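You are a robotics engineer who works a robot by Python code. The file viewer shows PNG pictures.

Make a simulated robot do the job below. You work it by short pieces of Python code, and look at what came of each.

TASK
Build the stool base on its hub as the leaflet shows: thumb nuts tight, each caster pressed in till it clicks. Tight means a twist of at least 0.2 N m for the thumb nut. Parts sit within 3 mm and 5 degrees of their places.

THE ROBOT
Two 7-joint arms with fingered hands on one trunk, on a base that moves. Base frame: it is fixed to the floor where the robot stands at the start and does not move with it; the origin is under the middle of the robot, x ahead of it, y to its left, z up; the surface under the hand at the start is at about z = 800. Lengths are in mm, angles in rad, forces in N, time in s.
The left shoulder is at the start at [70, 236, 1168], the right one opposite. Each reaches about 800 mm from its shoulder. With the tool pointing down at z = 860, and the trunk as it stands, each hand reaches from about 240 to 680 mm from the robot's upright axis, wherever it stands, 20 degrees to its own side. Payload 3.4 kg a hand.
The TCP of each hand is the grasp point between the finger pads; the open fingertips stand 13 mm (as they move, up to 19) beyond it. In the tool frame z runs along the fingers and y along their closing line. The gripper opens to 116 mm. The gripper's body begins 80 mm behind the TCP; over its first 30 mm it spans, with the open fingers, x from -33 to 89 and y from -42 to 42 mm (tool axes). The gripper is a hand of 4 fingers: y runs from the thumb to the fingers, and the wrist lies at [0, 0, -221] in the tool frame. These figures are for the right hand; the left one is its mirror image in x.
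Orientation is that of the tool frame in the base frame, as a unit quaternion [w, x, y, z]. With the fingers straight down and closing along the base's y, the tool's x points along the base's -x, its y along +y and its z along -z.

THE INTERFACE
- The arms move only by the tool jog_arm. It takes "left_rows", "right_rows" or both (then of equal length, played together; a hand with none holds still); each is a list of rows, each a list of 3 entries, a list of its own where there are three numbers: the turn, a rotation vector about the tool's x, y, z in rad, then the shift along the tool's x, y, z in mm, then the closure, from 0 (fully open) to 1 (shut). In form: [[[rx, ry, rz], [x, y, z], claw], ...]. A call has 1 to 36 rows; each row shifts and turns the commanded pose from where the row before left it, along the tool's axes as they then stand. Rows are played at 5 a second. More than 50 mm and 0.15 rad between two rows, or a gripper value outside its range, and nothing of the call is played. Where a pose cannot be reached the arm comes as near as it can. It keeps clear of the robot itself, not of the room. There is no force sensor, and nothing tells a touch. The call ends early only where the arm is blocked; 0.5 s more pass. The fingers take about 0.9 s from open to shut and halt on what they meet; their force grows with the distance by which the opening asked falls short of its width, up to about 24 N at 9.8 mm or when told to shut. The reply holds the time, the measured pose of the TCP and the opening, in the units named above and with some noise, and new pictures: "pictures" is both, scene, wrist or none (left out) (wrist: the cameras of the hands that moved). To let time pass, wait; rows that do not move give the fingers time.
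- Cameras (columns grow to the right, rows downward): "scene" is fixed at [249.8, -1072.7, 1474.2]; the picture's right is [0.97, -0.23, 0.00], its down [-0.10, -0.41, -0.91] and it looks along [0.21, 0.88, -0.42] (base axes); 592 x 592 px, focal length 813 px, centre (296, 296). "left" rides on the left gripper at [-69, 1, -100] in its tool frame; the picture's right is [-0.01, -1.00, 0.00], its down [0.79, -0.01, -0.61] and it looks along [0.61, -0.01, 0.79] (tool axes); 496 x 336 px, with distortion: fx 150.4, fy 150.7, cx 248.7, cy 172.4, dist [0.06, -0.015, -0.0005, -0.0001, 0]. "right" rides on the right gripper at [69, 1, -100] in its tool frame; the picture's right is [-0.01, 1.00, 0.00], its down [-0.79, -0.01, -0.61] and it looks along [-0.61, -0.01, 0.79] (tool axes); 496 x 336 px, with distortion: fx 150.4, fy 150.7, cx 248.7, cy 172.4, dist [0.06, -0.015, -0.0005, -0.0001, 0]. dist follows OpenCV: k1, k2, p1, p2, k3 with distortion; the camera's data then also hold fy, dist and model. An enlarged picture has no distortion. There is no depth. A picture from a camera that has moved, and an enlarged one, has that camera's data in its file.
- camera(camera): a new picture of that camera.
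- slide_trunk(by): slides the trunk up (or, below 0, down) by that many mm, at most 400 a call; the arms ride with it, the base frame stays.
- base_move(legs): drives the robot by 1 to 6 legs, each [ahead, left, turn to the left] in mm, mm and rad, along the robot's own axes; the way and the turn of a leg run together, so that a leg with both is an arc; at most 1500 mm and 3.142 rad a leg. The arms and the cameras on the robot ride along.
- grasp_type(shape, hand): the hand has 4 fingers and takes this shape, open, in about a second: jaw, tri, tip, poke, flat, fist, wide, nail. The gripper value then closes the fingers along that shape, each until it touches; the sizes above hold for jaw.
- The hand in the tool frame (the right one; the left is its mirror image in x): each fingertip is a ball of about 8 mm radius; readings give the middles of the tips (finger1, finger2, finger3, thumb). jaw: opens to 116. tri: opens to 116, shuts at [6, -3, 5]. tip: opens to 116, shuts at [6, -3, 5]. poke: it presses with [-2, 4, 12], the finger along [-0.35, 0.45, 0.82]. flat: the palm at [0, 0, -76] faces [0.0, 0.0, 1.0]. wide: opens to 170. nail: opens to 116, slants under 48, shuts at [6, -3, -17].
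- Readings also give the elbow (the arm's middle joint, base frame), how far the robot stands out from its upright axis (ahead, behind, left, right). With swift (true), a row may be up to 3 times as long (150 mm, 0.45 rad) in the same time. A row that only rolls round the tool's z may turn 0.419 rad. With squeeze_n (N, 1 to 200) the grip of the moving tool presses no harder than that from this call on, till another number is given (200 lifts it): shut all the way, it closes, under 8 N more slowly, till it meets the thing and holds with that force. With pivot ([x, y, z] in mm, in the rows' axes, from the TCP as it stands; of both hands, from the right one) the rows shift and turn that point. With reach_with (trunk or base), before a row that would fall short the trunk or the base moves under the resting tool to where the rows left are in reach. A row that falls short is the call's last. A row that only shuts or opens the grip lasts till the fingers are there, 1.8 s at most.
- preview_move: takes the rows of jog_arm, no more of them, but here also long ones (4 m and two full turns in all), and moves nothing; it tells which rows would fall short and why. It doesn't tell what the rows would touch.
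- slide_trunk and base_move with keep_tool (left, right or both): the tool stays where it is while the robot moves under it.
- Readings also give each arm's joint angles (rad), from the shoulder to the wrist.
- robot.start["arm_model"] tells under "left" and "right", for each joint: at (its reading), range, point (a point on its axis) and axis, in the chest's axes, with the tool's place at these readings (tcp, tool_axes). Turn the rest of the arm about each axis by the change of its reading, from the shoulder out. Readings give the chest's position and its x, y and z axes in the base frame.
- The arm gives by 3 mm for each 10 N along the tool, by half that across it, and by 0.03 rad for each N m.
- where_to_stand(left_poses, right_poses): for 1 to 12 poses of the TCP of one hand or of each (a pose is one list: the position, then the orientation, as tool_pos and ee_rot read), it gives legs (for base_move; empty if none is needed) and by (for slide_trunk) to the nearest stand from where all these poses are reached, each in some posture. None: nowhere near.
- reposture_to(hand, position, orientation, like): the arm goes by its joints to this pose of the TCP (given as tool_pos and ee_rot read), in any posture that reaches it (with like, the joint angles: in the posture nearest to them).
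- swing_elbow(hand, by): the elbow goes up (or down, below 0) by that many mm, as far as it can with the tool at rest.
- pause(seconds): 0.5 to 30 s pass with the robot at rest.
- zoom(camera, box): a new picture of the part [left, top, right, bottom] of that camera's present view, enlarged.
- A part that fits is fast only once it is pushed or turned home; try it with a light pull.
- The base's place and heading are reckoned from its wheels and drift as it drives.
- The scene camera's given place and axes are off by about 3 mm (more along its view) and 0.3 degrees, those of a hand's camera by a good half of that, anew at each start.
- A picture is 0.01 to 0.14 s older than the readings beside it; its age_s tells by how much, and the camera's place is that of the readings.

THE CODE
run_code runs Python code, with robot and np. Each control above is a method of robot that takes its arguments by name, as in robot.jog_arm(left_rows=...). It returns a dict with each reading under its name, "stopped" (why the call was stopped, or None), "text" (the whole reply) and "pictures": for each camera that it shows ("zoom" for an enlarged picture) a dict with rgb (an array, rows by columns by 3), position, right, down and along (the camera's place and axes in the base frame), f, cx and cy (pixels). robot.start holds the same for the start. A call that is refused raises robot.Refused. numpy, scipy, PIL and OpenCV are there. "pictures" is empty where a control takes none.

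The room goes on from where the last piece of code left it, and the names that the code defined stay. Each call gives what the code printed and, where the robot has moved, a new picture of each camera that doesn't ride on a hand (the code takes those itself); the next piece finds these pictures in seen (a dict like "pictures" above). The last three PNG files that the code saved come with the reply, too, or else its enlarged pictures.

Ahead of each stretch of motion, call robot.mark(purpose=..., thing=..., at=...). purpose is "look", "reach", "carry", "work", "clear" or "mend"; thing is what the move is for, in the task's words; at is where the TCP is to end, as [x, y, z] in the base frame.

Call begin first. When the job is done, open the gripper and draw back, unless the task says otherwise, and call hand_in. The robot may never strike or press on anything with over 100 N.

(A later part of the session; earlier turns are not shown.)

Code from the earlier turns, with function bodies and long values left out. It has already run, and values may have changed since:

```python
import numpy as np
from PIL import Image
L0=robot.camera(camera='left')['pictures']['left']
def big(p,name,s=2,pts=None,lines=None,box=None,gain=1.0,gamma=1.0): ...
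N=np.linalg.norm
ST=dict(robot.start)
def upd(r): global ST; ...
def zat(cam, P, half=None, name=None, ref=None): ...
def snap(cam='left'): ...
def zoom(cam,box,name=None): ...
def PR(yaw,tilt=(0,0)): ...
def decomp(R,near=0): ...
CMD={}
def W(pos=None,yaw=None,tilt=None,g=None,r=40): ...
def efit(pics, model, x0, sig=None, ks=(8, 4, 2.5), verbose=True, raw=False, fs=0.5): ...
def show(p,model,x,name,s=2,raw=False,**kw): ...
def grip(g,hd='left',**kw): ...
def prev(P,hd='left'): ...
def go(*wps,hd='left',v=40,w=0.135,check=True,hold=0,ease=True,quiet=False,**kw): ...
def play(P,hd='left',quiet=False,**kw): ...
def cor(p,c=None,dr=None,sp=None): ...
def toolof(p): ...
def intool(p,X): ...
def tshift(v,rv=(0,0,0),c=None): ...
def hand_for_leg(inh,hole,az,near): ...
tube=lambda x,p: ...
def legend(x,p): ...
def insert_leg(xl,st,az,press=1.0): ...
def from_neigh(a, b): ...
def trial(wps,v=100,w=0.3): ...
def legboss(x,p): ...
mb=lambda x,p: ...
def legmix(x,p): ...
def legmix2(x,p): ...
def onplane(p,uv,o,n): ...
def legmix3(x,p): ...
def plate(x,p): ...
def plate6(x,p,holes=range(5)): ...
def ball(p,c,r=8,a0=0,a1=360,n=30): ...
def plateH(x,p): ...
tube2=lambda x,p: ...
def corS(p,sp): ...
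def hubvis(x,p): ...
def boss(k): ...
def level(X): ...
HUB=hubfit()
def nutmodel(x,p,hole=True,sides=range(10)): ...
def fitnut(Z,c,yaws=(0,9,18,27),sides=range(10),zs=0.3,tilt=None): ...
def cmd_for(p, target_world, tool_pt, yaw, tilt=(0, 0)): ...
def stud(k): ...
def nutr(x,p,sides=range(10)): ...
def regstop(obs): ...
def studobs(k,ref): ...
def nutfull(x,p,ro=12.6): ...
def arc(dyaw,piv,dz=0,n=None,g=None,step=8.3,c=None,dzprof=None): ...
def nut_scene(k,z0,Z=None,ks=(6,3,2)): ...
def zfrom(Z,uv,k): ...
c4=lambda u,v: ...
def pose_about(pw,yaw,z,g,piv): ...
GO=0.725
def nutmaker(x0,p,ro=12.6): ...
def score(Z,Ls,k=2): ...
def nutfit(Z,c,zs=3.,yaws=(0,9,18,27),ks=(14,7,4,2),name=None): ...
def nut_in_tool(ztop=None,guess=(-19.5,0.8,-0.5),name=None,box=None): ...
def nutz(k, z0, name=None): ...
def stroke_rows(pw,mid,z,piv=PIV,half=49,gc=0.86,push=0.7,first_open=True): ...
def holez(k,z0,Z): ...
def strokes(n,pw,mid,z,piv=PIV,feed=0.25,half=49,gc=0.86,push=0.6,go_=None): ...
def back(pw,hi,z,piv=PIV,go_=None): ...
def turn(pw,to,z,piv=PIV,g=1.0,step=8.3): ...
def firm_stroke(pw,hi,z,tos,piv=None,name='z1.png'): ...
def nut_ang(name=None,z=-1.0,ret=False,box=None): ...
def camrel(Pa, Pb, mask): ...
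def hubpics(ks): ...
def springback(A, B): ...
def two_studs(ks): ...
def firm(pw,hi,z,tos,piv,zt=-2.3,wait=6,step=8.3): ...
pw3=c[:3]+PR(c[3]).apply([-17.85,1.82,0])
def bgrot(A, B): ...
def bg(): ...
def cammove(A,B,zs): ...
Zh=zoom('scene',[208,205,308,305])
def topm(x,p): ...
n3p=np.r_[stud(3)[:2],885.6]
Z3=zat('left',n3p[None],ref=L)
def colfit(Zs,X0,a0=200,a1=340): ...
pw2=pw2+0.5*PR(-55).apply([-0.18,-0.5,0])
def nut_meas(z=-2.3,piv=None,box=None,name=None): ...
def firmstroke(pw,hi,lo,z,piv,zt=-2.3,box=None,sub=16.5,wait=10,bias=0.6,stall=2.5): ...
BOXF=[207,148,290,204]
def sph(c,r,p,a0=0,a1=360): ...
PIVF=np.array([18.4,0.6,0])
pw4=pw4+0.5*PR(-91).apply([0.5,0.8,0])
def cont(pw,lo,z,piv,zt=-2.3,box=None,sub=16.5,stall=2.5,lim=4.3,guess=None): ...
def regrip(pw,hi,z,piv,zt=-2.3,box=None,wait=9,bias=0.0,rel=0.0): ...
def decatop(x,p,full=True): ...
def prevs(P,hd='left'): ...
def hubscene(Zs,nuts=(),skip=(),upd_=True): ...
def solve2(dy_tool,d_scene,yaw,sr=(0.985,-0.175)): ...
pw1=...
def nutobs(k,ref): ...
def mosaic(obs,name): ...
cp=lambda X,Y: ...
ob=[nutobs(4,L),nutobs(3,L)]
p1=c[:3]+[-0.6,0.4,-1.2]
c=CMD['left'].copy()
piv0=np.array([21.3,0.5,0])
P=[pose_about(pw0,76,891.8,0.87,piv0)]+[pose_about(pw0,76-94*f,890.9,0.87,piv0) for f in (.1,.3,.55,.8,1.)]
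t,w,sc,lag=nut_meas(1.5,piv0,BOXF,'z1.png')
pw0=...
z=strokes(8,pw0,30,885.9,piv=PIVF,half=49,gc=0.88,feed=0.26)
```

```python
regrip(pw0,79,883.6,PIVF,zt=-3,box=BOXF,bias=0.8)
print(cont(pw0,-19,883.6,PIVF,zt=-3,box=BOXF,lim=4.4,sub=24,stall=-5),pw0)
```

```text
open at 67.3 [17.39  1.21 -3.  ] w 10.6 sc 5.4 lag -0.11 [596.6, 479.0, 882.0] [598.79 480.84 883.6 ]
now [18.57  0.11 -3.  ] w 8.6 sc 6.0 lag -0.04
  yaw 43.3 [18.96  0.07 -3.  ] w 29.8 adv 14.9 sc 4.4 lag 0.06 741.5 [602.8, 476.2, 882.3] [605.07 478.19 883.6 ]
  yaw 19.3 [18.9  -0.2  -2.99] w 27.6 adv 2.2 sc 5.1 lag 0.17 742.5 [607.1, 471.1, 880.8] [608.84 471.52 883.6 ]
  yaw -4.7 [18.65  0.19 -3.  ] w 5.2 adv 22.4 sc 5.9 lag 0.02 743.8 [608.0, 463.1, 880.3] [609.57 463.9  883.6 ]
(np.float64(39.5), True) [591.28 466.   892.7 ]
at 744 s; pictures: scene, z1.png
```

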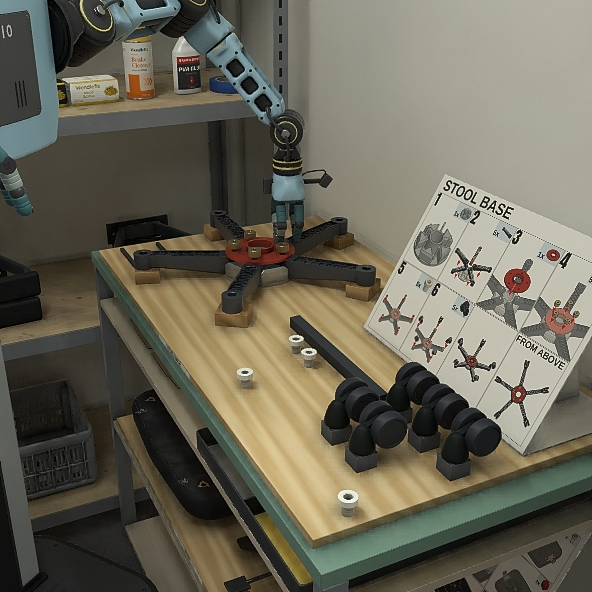

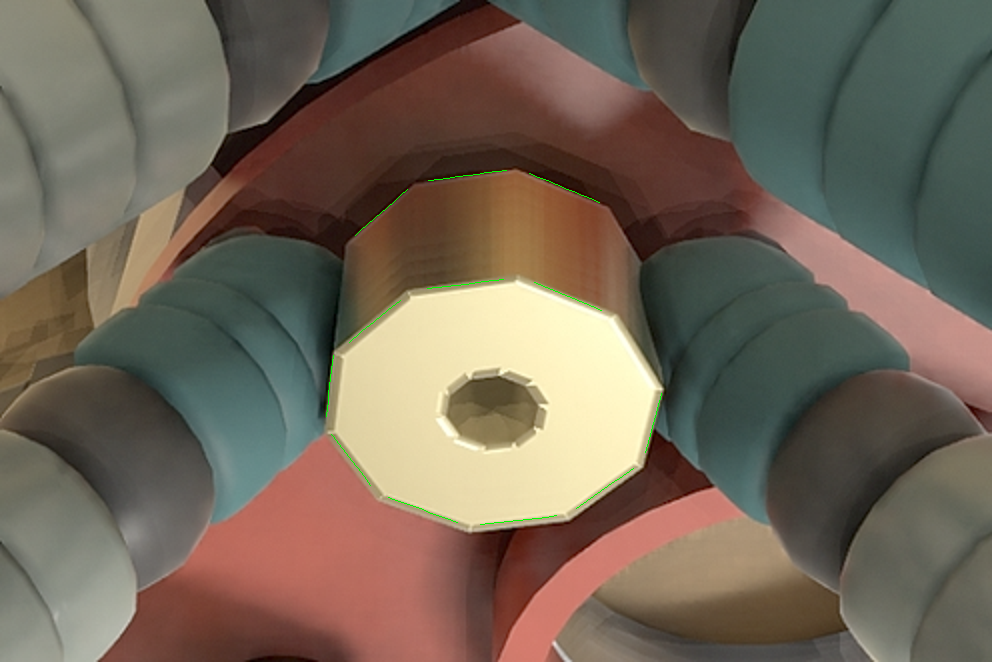

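```python
regrip(pw0,79,884.8,PIVF,zt=-3,box=BOXF,bias=1.5)
print(cont(pw0,-19,884.8,PIVF,zt=-3,box=BOXF,lim=4.6,sub=16.5,stall=-5),pw0)
```

```text
open at 60.4 [17.59 -0.08 -3.  ] w 5.9 sc 8.5 lag 0.02 [598.6, 479.1, 883.0] [600.89 481.7  884.8 ]
now [20.71  1.02 -2.99] w 6.0 sc 7.8 lag -0.17
  yaw 43.9 [21.1   0.92 -3.  ] w 26.6 adv 15.5 sc 7.8 lag 0.09 751.8 [605.7, 478.6, 883.7] [606.68 480.   884.8 ]
  yaw 27.4 [20.98  0.67 -3.  ] w 9.9 adv 16.7 sc 8.0 lag 0.04 755.3 [608.6, 473.3, 882.4] [609.62 475.61 884.8 ]
  yaw 10.9 [20.95  0.67 -3.  ] w 29.2 adv 16.6 sc 8.7 lag 0.07 758.7 [611.1, 468.8, 883.0] [611.19 470.56 884.8 ]
  yaw -5.6 [21.08  0.51 -3.  ] w 13.5 adv 15.8 sc 8.8 lag 0.21 762.2 [611.7, 462.4, 882.9] [611.26 465.28 884.8 ]
(np.float64(64.6), True) [593.01 467.67 892.7 ]
at 764 s; pictures: scene, z1.png
```

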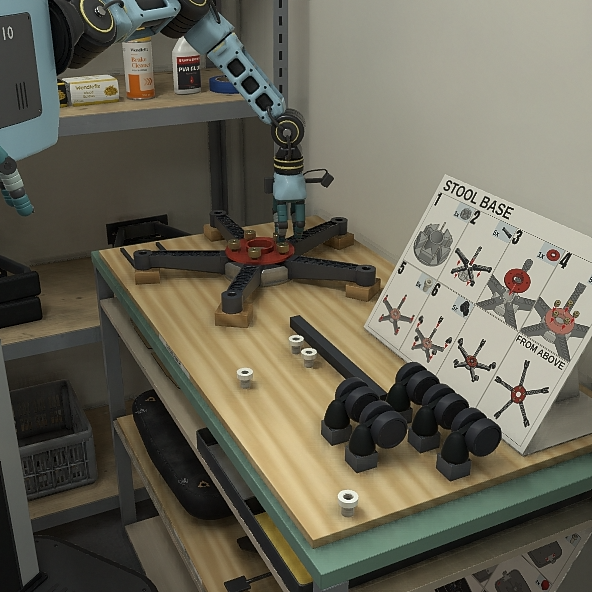

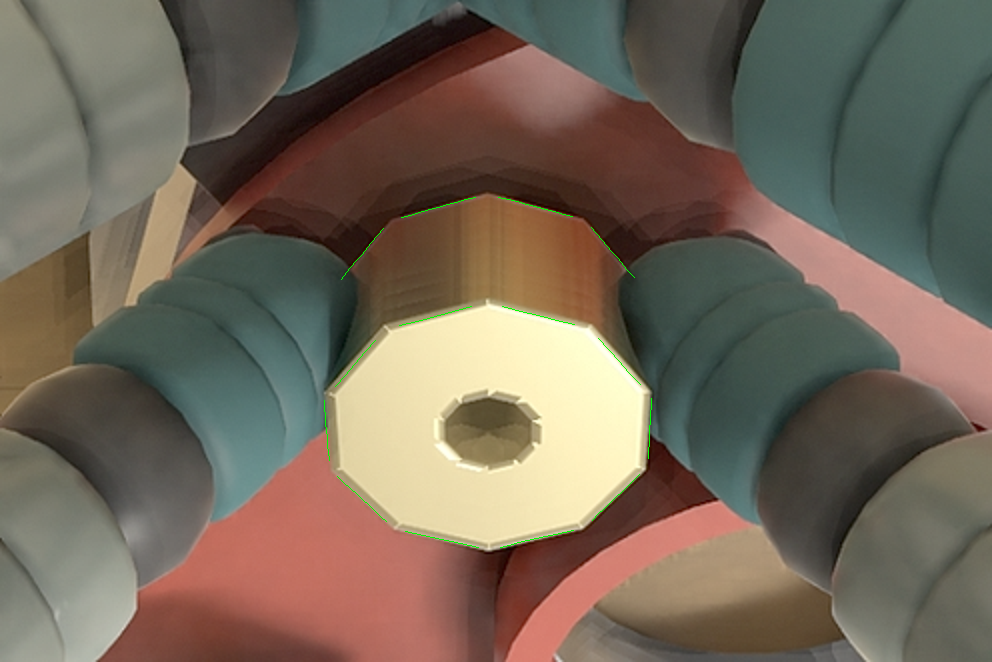

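```python
regrip(pw0,79,884.8,PIVF,zt=-3,box=BOXF,bias=1.2)
print(cont(pw0,-19,884.8,PIVF,zt=-3,box=BOXF,lim=4.6,sub=16.5,stall=-5),pw0)
```

```text
open at 67.8 [19.6   1.31 -3.  ] w 13.2 sc 8.4 lag 0.20 [598.2, 482.5, 883.6] [600.52 484.48 884.8 ]
now [21.47  0.7  -2.99] w 12.5 sc 6.1 lag 0.07
  yaw 51.3 [21.87  0.46 -3.  ] w 34.6 adv 13.9 sc 6.1 lag 0.29 779.7 [602.7, 481.7, 881.7] [604.32 481.92 884.8 ]
  yaw 34.8 [21.56  0.32 -3.  ] w 17.2 adv 17.4 sc 8.1 lag 0.22 783.1 [607.6, 477.4, 882.8] [607.8  477.94 884.8 ]
  yaw 18.3 [21.41  0.36 -3.  ] w 0.5 adv 16.7 sc 8.3 lag -0.03 786.7 [610.3, 471.6, 882.9] [610.   473.14 884.8 ]
  yaw 1.8 [21.3   0.28 -3.  ] w 20.0 adv 16.5 sc 8.6 lag 0.06 790.2 [611.1, 465.9, 882.3] [610.75 467.91 884.8 ]
  yaw -14.7 [21.37  0.4  -3.  ] w 4.2 adv 15.9 sc 8.6 lag 0.03 793.7 [609.4, 460.2, 882.3] [609.99 462.68 884.8 ]
(np.float64(80.4), True) [592.34 467.94 892.7 ]
at 795 s; pictures: scene, z1.png
```

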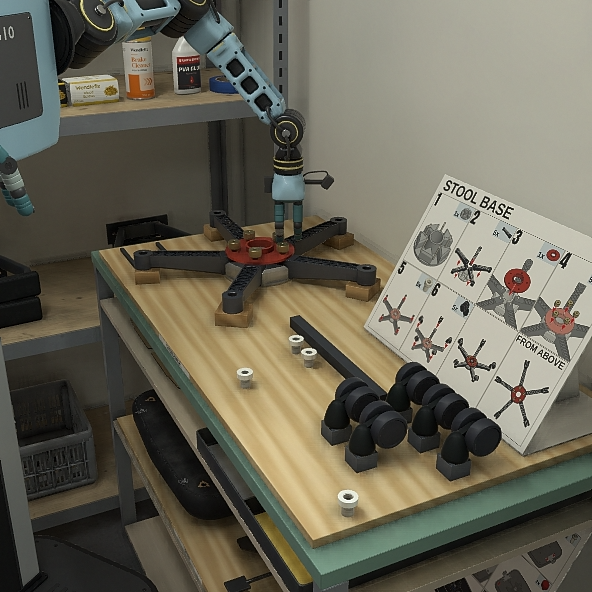

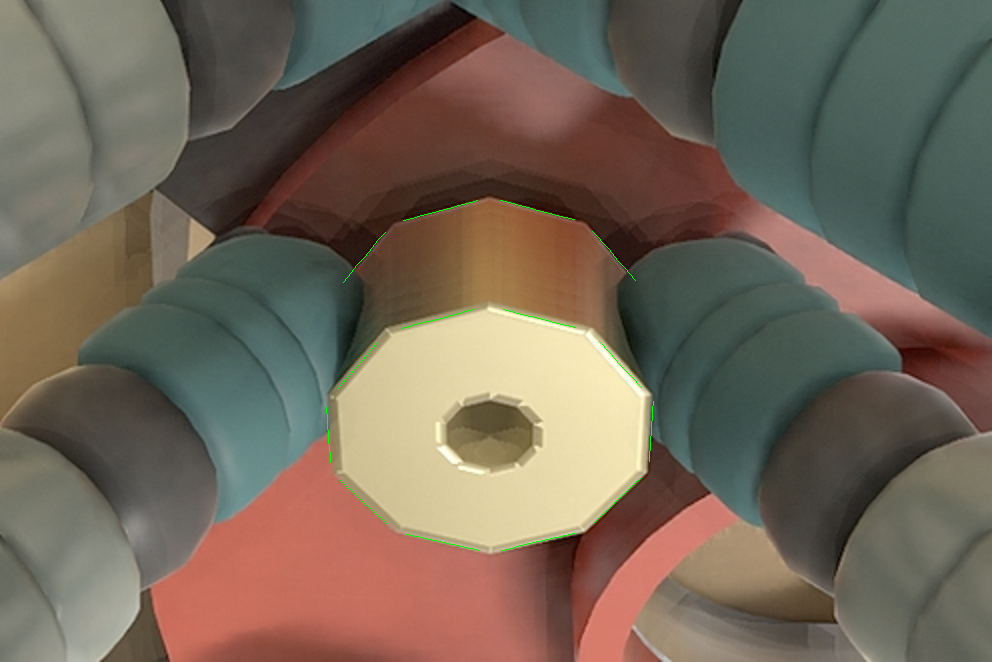

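```python
regrip(pw0,79,884.7,PIVF,zt=-3,box=BOXF,bias=0.9)
print(holez(0,885.5,nutz(0,885.5)))
print(cont(pw0,-19,884.7,PIVF,zt=-3,box=BOXF,lim=4.6,sub=16.5,stall=2),pw0)
```

```text
open at 58.1 [17.75  1.47 -3.  ] w 5.0 sc 7.5 lag -0.02 [599.0, 482.4, 883.9] [602.58 483.23 884.7 ]
[ -1.45 886.52]
now [21.64  0.68 -2.99] w 4.4 sc 8.4 lag -0.12
  yaw 41.6 [22.4   0.34 -3.  ] w 24.8 adv 15.6 sc 8.2 lag 0.15 810.1 [605.5, 481.0, 882.1] [606.59 481.47 884.7 ]
  yaw 25.1 [22.42  0.17 -3.  ] w 8.0 adv 16.8 sc 8.2 lag 0.23 811.4 [609.6, 475.1, 882.6] [609.35 476.96 884.7 ]
  yaw 8.6 [22.36 -0.05 -3.  ] w 30.5 adv 13.5 sc 8.8 lag 0.50 812.3 [610.9, 469.1, 882.6] [610.71 471.86 884.7 ]
  yaw -7.9 [22.19 -0.04 -3.  ] w 14.6 adv 15.9 sc 8.5 lag 0.41 813.2 [610.8, 462.5, 883.3] [610.57 466.58 884.7 ]
(np.float64(61.8), True) [592.43 469.71 892.7 ]
at 813 s; pictures: scene, z1.png
```

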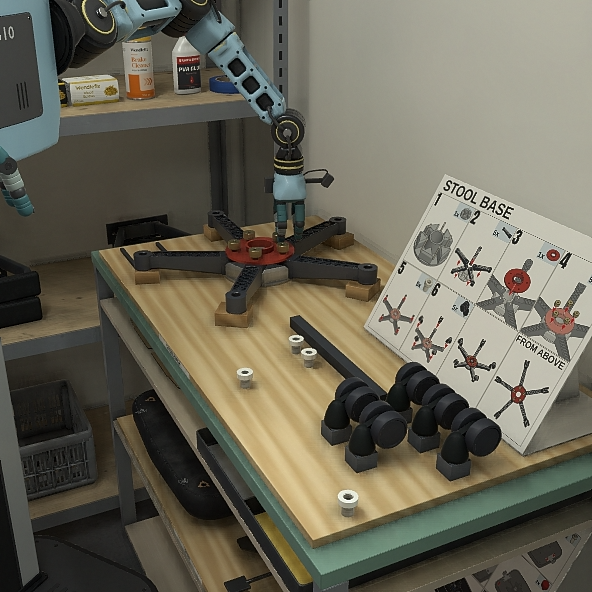

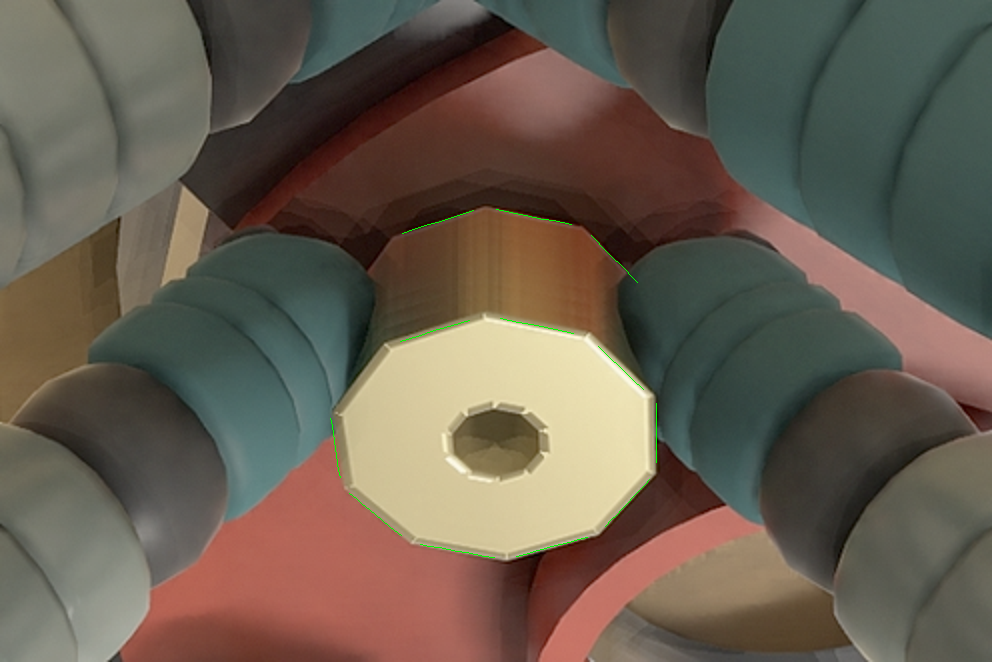

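```python
r=grip(GO)
Zs=zoom('scene',[120,190,400,340]); big(cor(Zs),'z2.png',2,pts=[boss(k) for k in range(5)],gamma=0.7)
Zs=zoom('scene',[208,205,308,305]); big(cor(Zs),'z1.png',2,pts=[stud(k)+[0,0,9.1] for k in range(5)],gamma=0.7)
```

```text
t 814.6 pos [606.6, 465.1, 882.0] w 31.7 q [0.499, 1.735, -1.44, 1.47, -1.204, 0.681, -1.396] elbow [408.8, 503.6, 1334.7] stopped None
[[-19.0, 24.0, 5.6], [18.9, 24.1, 5.3], [19.5, -24.1, 5.2], [-18.6, -24.0, 4.8]]
at 815 s; pictures: scene, z2.png, z1.png
```

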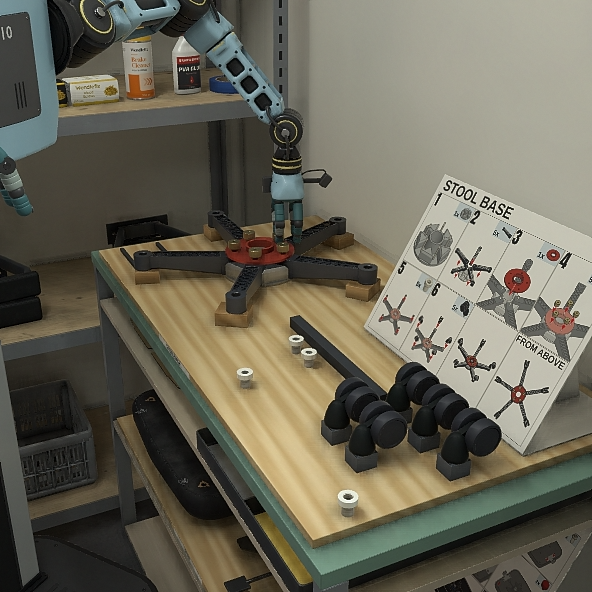

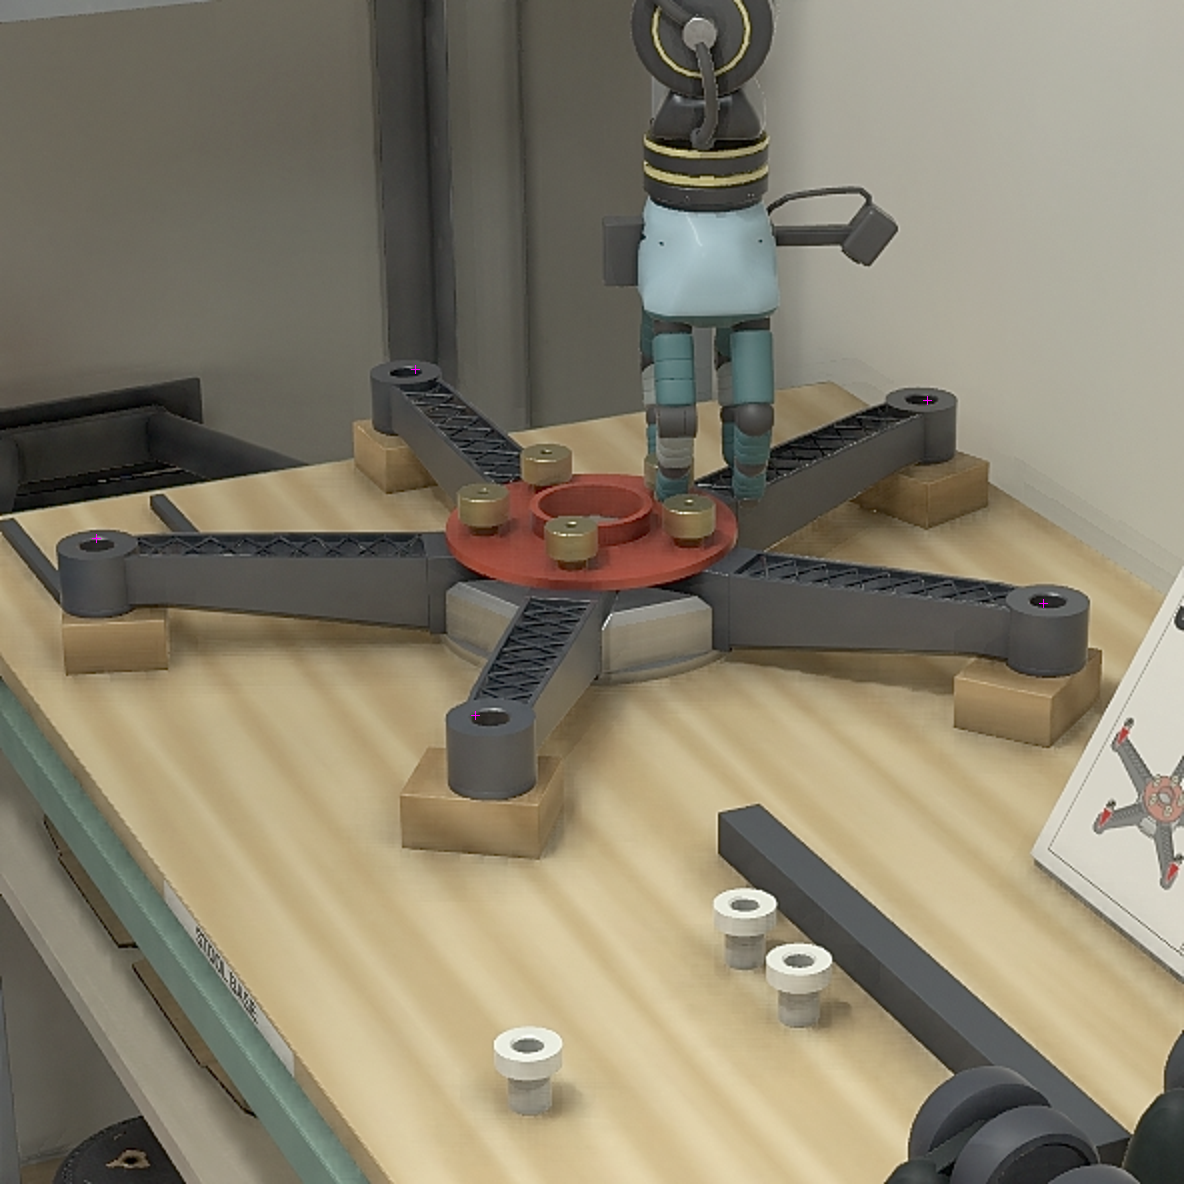

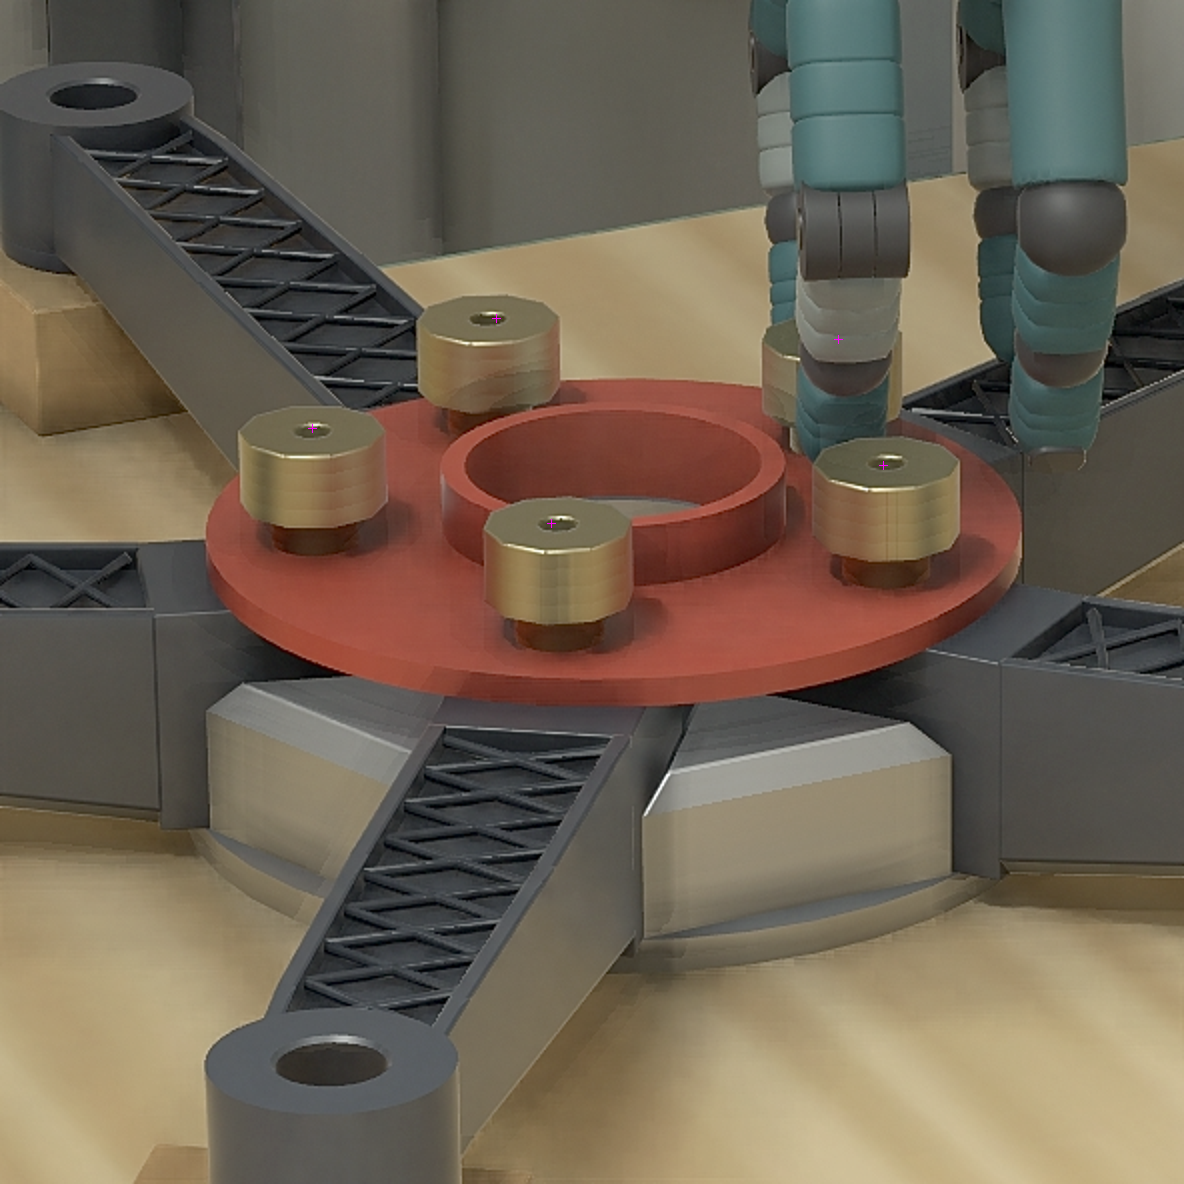

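```python
regrip(pw0,50,884.7,PIVF,zt=-3,box=BOXF,bias=0.6)
print(cont(pw0,-14,884.7,PIVF,zt=-3,box=BOXF,lim=4.6,sub=13,stall=2),pw0)
```

```text
open at 32.7 [19.56 -1.13 -3.01] w 15.5 sc 7.8 lag -0.05 [604.8, 478.2, 883.7] [608.24 479.14 884.7 ]
now [20.64 -0.27 -3.01] w 15.4 sc 8.0 lag -0.18
  yaw 19.7 [19.72 -0.34 -3.  ] w 14.8 adv 0.6 sc 9.5 lag 0.15 821.2 [608.0, 473.2, 881.8] [610.42 473.58 884.7 ]
  yaw 6.7 [18.31 -0.24 -3.  ] w 10.2 adv 4.6 sc 8.6 lag 0.27 825.3 [607.6, 468.0, 882.0] [611.24 469.49 884.7 ]
  yaw -6.3 [17.65 -0.13 -2.99] w 1.8 adv 8.3 sc 8.0 lag 0.29 828.8 [606.8, 463.9, 883.3] [611.11 465.33 884.7 ]
(np.float64(13.5), True) [592.89 467.95 892.7 ]
at 830 s; pictures: scene, z1.png
```

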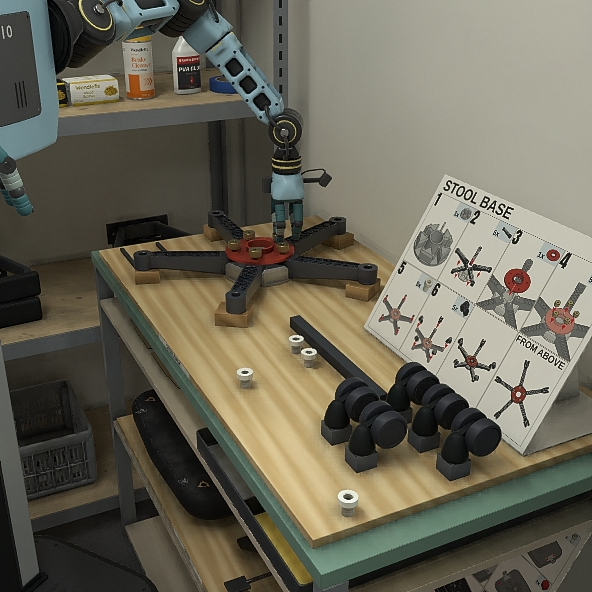

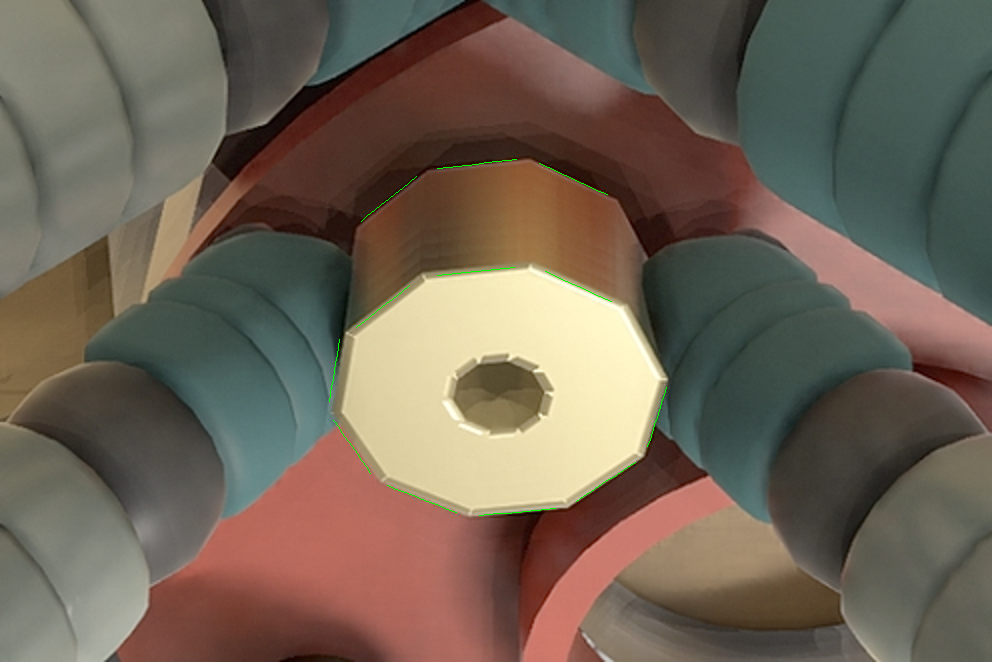

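```python
print(cont(pw0,-19,884.7,PIVF,zt=-3,box=BOXF,lim=4.6,sub=12,stall=2),pw0)
regrip(pw0,79,884.7,PIVF,zt=-3,box=BOXF,bias=0.0,rel=-12)
print(cont(pw0,15,884.7,PIVF,zt=-3,box=BOXF,lim=4.6,sub=12,stall=2),pw0)
```

```text
now [17.66 -0.18 -2.99] w 1.8 sc 8.1 lag 0.29
  yaw -18.3 [17.34  0.02 -3.  ] w 29.9 adv 7.8 sc 8.2 lag 0.77 834.9 [606.5, 460.0, 882.9] [610.17 461.6  884.7 ]
(np.float64(7.8), True) [592.89 467.95 892.7 ]
open at 60.1 [18.25  0.29 -1.98] w 30.8 sc 8.7 lag -0.15 [598.7, 481.4, 884.1] [602.6  483.59 884.7 ]
now [18.76  0.18 -3.  ] w 30.5 sc 7.0 lag -0.16
  yaw 48.1 [21.7   0.55 -3.  ] w 30.7 adv -0.2 sc 8.3 lag 0.11 844.8 [603.5, 481.8, 883.0] [606.42 481.99 884.7 ]
  yaw 36.1 [23.26  0.16 -3.01] w 30.2 adv 0.5 sc 7.9 lag 0.41 845.8 [607.4, 479.9, 883.7] [608.91 479.05 884.7 ]
(np.float64(0.3), False) [593.68 468.71 892.7 ]
at 846 s; pictures: scene, z1.png
```

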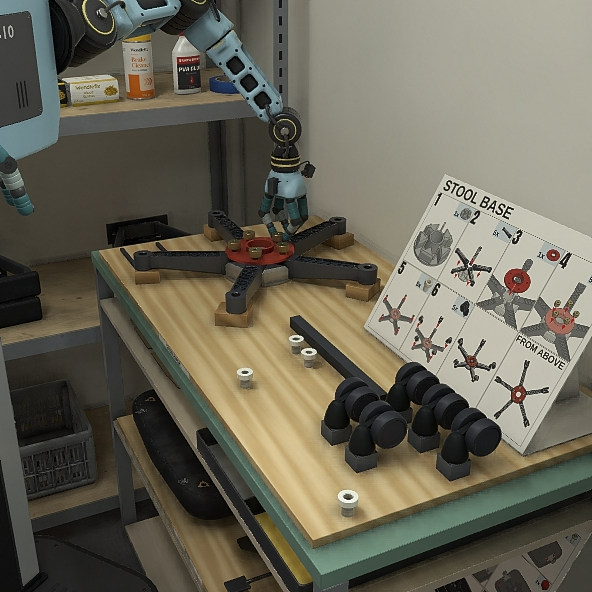

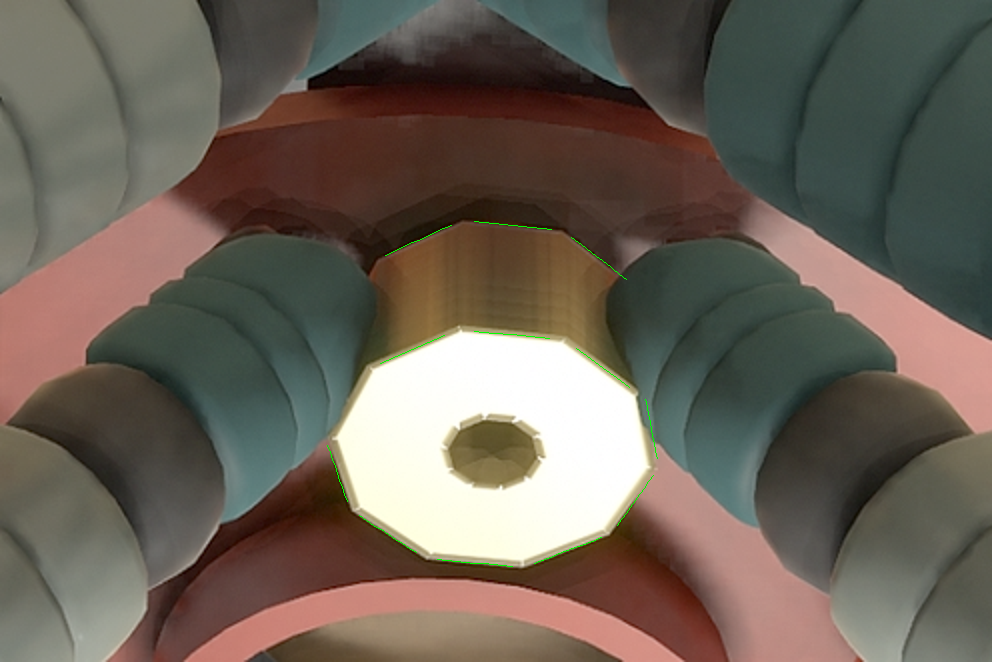

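```python
robot.mark(purpose='clear',thing='thumb nut',at=[float(CMD['left'][0]),float(CMD['left'][1]),915.0])
r=grip(GO); print(nut_meas(-3,PIVF,BOXF))
Zs=zoom('scene',[208,205,308,305]); HUB[3]=31.3; hubscene(Zs,nuts=(1,2,3,4),skip=(0,)); hubscene(Zs,nuts=(1,2,3,4),skip=(0,))
L=snap('left'); X=np.r_[stud(3)[:2],885.6]; Zn=zat('left',X[None],ref=L); x,sc=nutfit(Zn,X,zs=0.003,name='z1.png'); print(x,sc,x[3]%36)
```

```text
t 846.9 pos [604.2, 478.5, 882.9] w 32.5 q [0.461, 1.745, -1.436, 1.457, -1.159, 0.658, -0.675] elbow [407.6, 504.1, 1336.9] stopped None
[[-19.2, 23.8, 3.8], [18.3, 24.5, 4.7], [18.8, -23.6, 5.1], [-19.3, -23.8, 5.2]]
(array([19.35, -0.27, -3.  ]), np.float64(30.25743552551364), 7.875119686126709, np.float64(0.006109248678981771))
1 [ -0.36 885.66]
2 [ -0.48 885.61]
3 [ -0.53 885.46]
4 [ -0.45 885.62]
hub [542.36 436.54  31.21] 0.5164359331439528
1 [ -0.01 885.67]
2 [ -0.01 885.62]
3 [ -0.   885.49]
4 [  0.04 885.68]
hub [542.36 436.56  31.23] 0.46421490047310143
[523.37 389.8  885.6   14.59] 6.654904365539551 14.585056116194124
at 847 s; pictures: scene, z1.png
```

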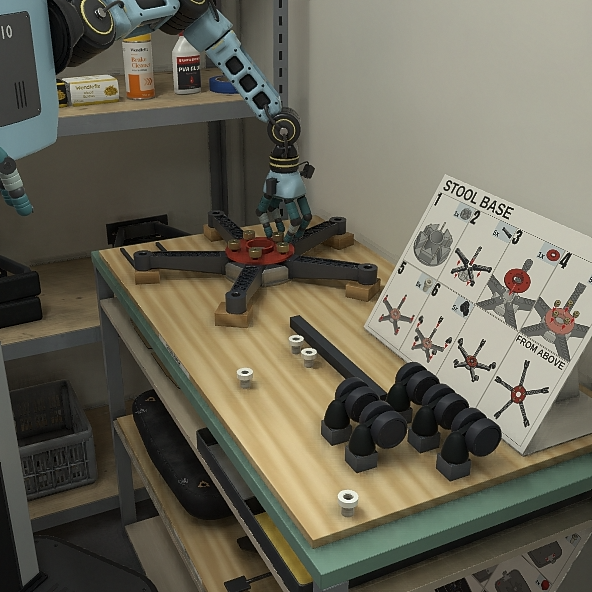

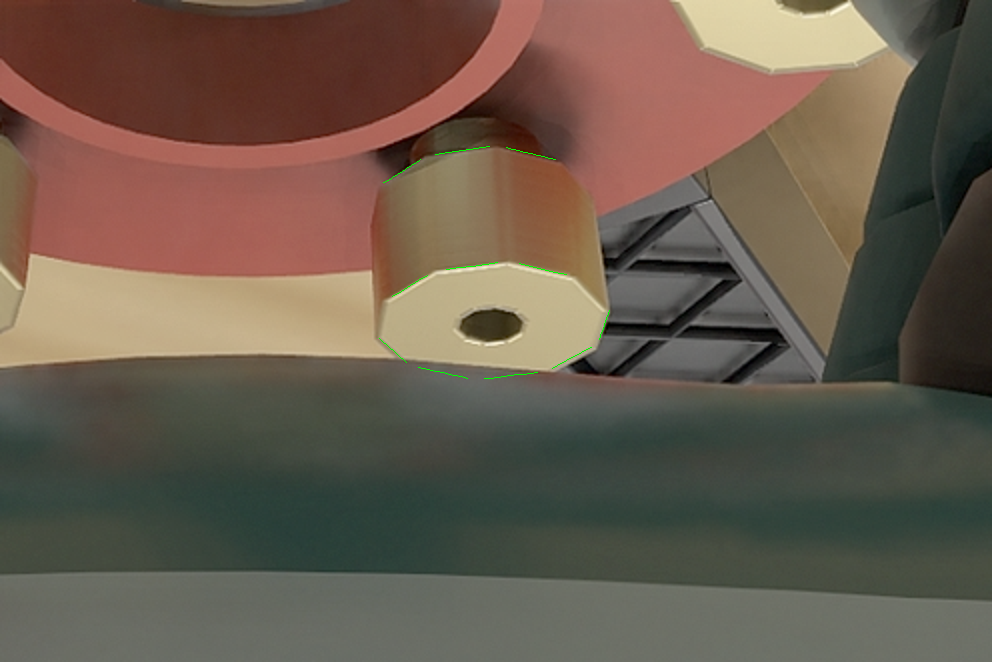

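```python
def flats(Z,X):
    x,sc=nutfit(Z,X,zs=0.003,ks=(8,5,3,2)); return x.round(1),round(x[3]%36,1),round(sc,1)
print('t232 nut on 3',flats(Z3,n3p))
print('t677 nut on 3',flats(ob[1][0],ob[1][2])); print('t677 nut on 4 (left at 32.0)',flats(ob[0][0],ob[0][2]))
ims=[]
for k in (1,2,3,4):
    X=np.r_[stud(k)[:2],885.6]; Z=zat('left',X[None],ref=L); x,sc=nutfit(Z,X,zs=0.003,ks=(8,5,3,2)); print('now',k,x.round(1),round(x[3]%36,1),round(sc,1)); ims.append(show(Z,nutmaker(x,Z),x,None,s=1,gamma=0.7))
im=Image.new('RGB',(992,672))
for i,a in enumerate(ims): im.paste(a,(496*(i%2),336*(i//2)))
im.save('z1.png')
im=Image.new('RGB',(1200,500)); im.paste(big(Zh,None,s=6,box=(226,230,326,313),gamma=0.7),(0,0)); im.paste(big(Zs,None,s=6,box=(226,230,326,313),gamma=0.7),(600,0)); im.save('z2.png')
```

```text
t232 nut on 3 (array([521.2, 389.9, 885.6,  -5.2]), np.float64(30.8), 4.7)
t677 nut on 3 (array([521.4, 389.3, 885.6,   4.9]), np.float64(4.9), 6.3)
t677 nut on 4 (left at 32.0) (array([581.4, 401.8, 885.6,  -0.6]), np.float64(35.4), 8.6)
now 1 [530.5 488.4 885.6  45.7] 9.7 3.1
now 2 [491.4 442.1 885.6   4.3] 4.3 6.2
now 3 [523.4 389.8 885.6  14.5] 14.5 6.7
now 4 [583.  404.  885.6   9.9] 9.9 4.7
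at 847 s; pictures: z1.png, z2.png
```

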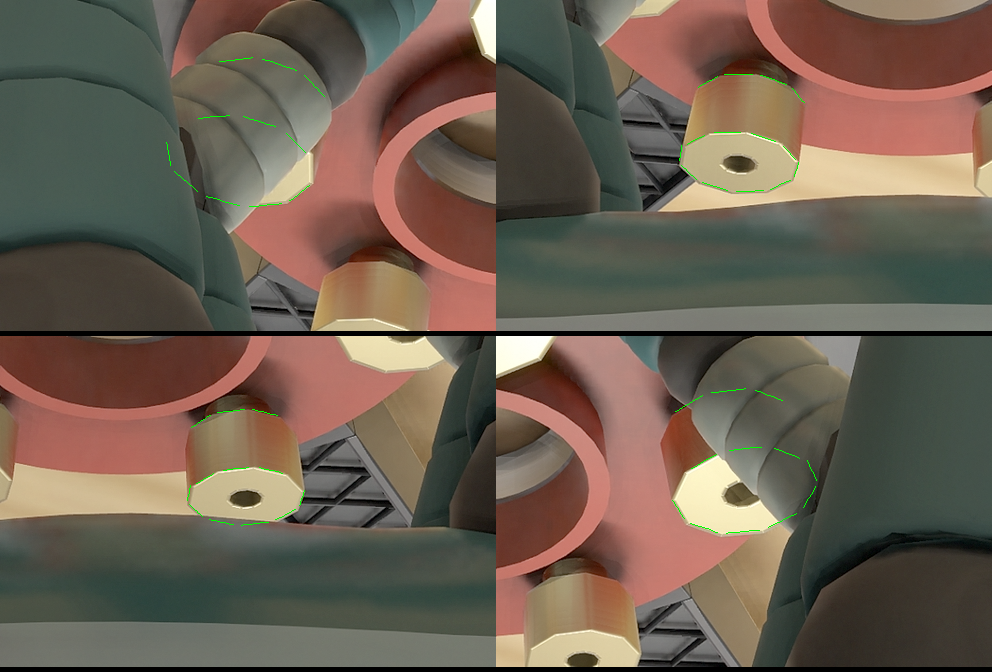

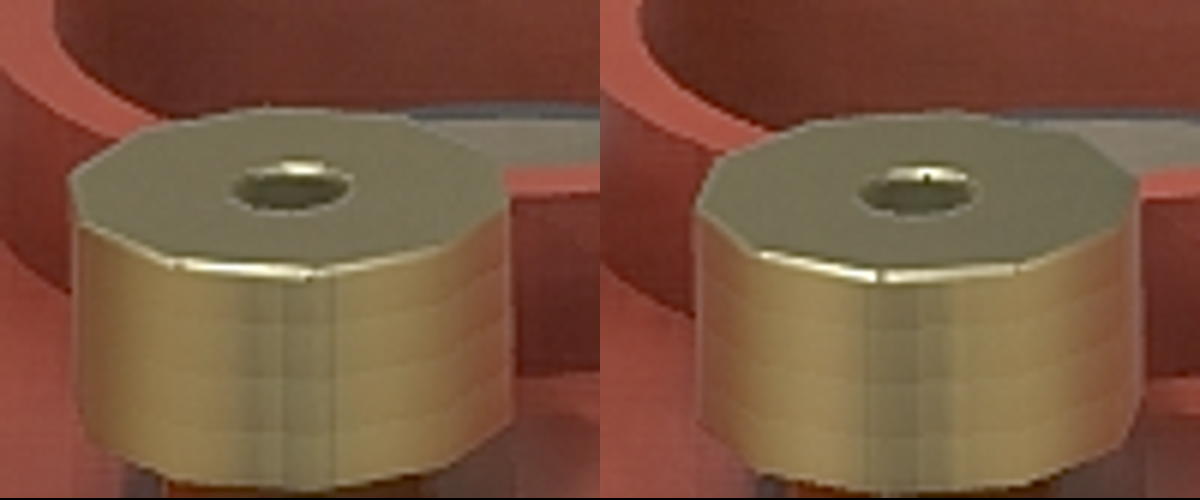

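```python
def nutpics():
    L=snap('left'); out={}
    for k in (2,3):
        X=np.r_[stud(k)[:2],885.6]; out[k]=zat('left',X[None],ref=L0)
    out[0]=zoom('left',BOXF); out['s']=zoom('scene',[208,205,308,305]); return out
L0=L; Na=nutpics(); upd(robot.pause(seconds=20)); Nb=nutpics()
for k in (2,3):
    X=np.r_[stud(k)[:2],885.6]; print(k,flats(Na[k],X),flats(Nb[k],X))
a,R=toolof(Na[0]); X=a+R.apply([19.35,-0.27,-3]); print(0,flats(Na[0],X),flats(Nb[0],X))
im=Image.new('RGB',(1488,672))
for i,k in enumerate((0,2,3)):
    im.paste(Image.fromarray(Nb[k]['rgb']),(496*i,0)); d=np.clip(128+3*(Nb[k]['rgb'].astype(int)-Na[k]['rgb'].astype(int)),0,255).astype(np.uint8); im.paste(Image.fromarray(d),(496*i,336))
im.save('z1.png')
```

```text
2 (array([491.4, 442.2, 885.6,   4.2]), np.float64(4.2), 6.2) (array([490.9, 442. , 885.6,   4.4]), np.float64(4.4), 6.2)
3 (array([523.4, 389.8, 885.6,  14.4]), np.float64(14.4), 6.7) (array([523. , 389.5, 885.6,  14.2]), np.float64(14.2), 7.1)
0 (array([588.6, 465.4, 887.1,  30.2]), np.float64(30.2), 7.8) (array([588.2, 465.3, 887.1,  -5.4]), np.float64(30.6), 8.7)
at 867 s; pictures: scene, z1.png
```

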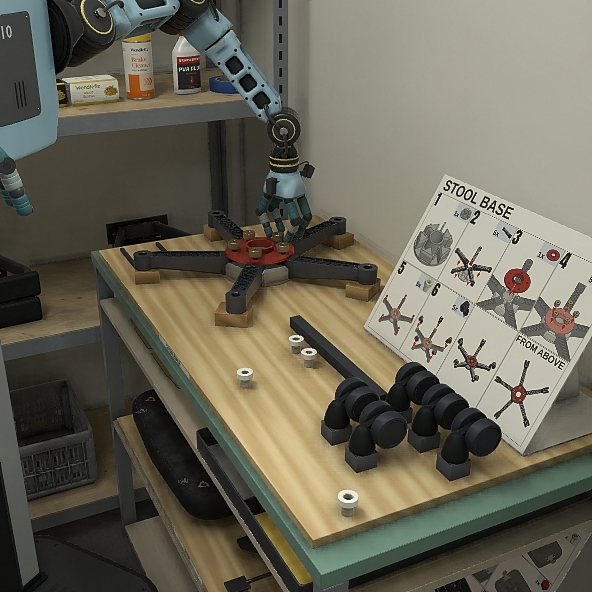

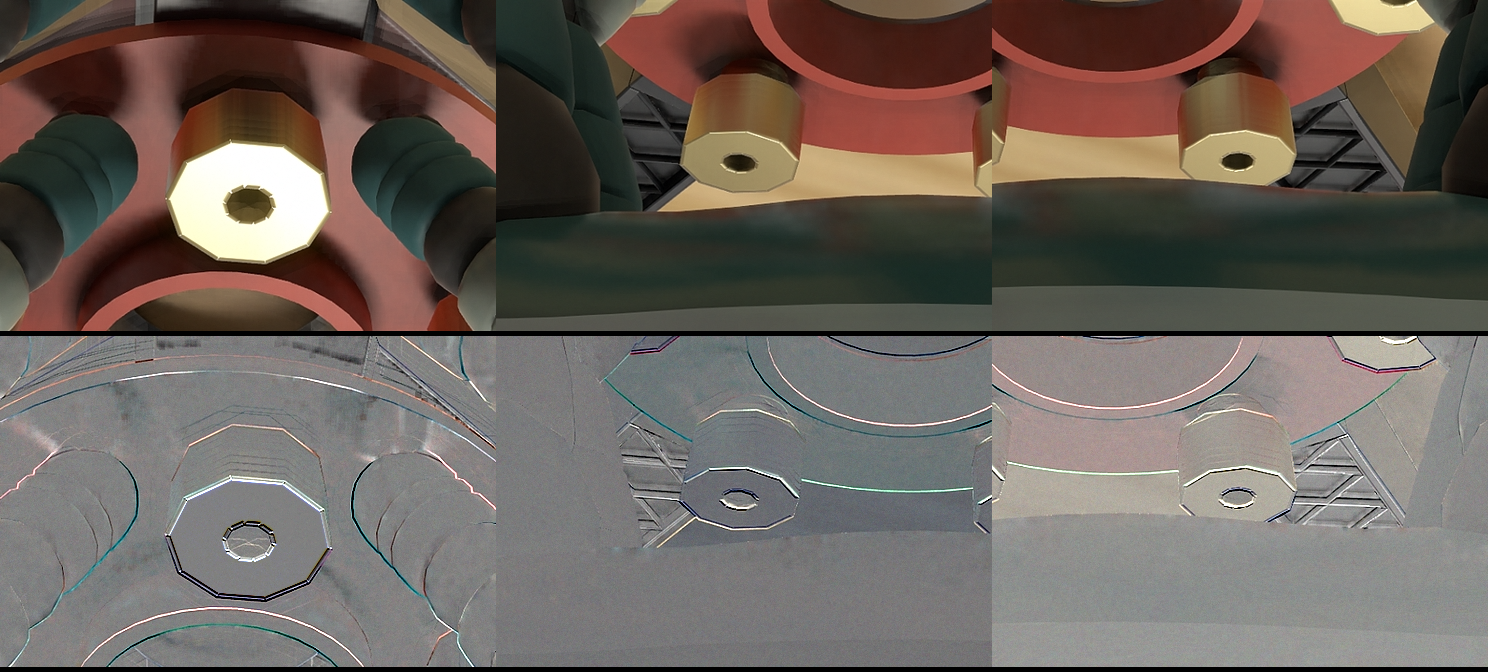

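```python
import time
def nut_fast(w0,t0,zt,box,dws=(0,),name=None):
    Z=zoom('left',box); a,R=toolof(Z); psi=decomp(R,CMD['left'][3])[0]; c=a+R.apply([t0[0],t0[1],zt]); best=None
    for dw in dws:
        x0=np.r_[c,w0+dw]; m=nutmaker(x0,Z); x=efit([Z],m,x0,sig=[4,4,0.003,20],ks=(9,4,2),verbose=False); sc=score(Z,m(x,Z))
        if best is None or sc>best[0]: best=(sc,x,m)
        if sc>6.5: break
    sc,x,m=best
    if sc<4.5: x,sc=nutfit(Z,c,zs=0.003); m=nutmaker(x,Z)
    global LASTZ; LASTZ=(Z,m,x)
    return intool(Z,x[:3]),x[3],sc,psi-CMD['left'][3]
def visit(pw,yaw,z,piv):
    c=CMD['left']; tg=pose_about(pw,yaw,z,GO,piv)
    robot.mark(purpose='reach',thing='thumb nut',at=[float(v) for v in tg[:3]])
    go(W([c[0],c[1],913],r=7),W([tg[0],tg[1],913],yaw=yaw,r=7),W(tg[:3]),v=20,w=0.14,hold=1)
def retight(pw,z,piv,box,lo,zt=-2.8,sub=11,rel0=15):
    t,w,sc,lag0=nut_meas(zt,piv,box); y=CMD['left'][3]; rel=(w-y-90)%36; p_open=np.array(ST['left_tool_pos'])-CMD['left'][:3]
    print('open',t,'w %.1f rel %.1f sc %.1f lag %.2f'%(w,rel,sc,lag0),ST['left_tool_pos'])
    if abs(t[2]-zt)>0.2: t=t+(zt-t[2])*(t-[-69,1,-100])/(t[2]+100)
    e=np.r_[t[:2]-piv[:2],0]; assert sc>4 and N(e)<4
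    pw[:2]+=PR(y).apply(e)[:2]; d=(rel-rel0+18)%36-18; y+=d if abs(d)>3 else 0
    z=z+np.clip(882.7-ST['left_tool_pos'][2],-2,2)
    robot.mark(purpose='work',thing='thumb nut',at=[float(v) for v in pose_about(pw,y,z,1,piv)[:3]])
    play(np.array([pose_about(pw,y,z,GO,piv)]+[pose_about(pw,y,z,1.0,piv)]*9),swift=True,quiet=True)
    t=piv.copy(); tot=0; w0=w; rel=(w-y-90)%36
    while y-sub>=lo:
        y-=sub; play(np.array(turn(pw,y,z,piv)),quiet=True)
        t,w2,sc,lag=nut_fast(w,t,zt,box,dws=(-sub*0.45,0,-sub*0.9)); adv=(w-w2+9)%36-9; tot+=adv; w=w2; rel+=sub-adv
        print('  yaw %.1f'%y,t,'adv %.1f rel %.1f sc %.1f lag %.2f'%(adv,rel,sc,lag),ST['t'],(np.array(ST['left_tool_pos'])-CMD['left'][:3]-p_open).round(1))
        if rel>=30.5 or abs(t[0]-piv[0])>3.2 or sc<4: break
    r=grip(GO,quiet=True); t,w,sc,lag=nut_meas(zt,piv,box,name='z1.png'); print('released',t,'w %.1f lag %.2f total %.1f'%(w,lag,(w0-w+9)%36-9),tot); return w
print(pw1,pw2,pw3,pw4)
pw1=pw1+[-1.7,-0.2,0]; pw2=pw2+[-1.4,-1.5,0]; pw3=pw3+[0.4,-0.9,0]; pw4=pw4+[0.65,1.35,0]
visit(pw1,121,884.5,PIVF)
print(nut_meas(-2.8,PIVF,BOXF,'z1.png'))
```

```text
[534.46 489.04 888.9 ] [493.98 445.98 888.  ] [523.69 393.3  882.2 ] [585.44 401.98 887.7 ]
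t 871.1 pos [519.1, 502.4, 881.8] w 32.7 q [0.278, 1.927, -1.529, 1.745, -1.056, 0.361, 0.759] elbow [394.5, 503.6, 1385.0] stopped None
(array([18.2 , -3.08, -2.8 ]), np.float64(9.743864811753005), 8.445430755615234, np.float64(0.12972644631770436))
at 871 s; pictures: scene, z1.png
```

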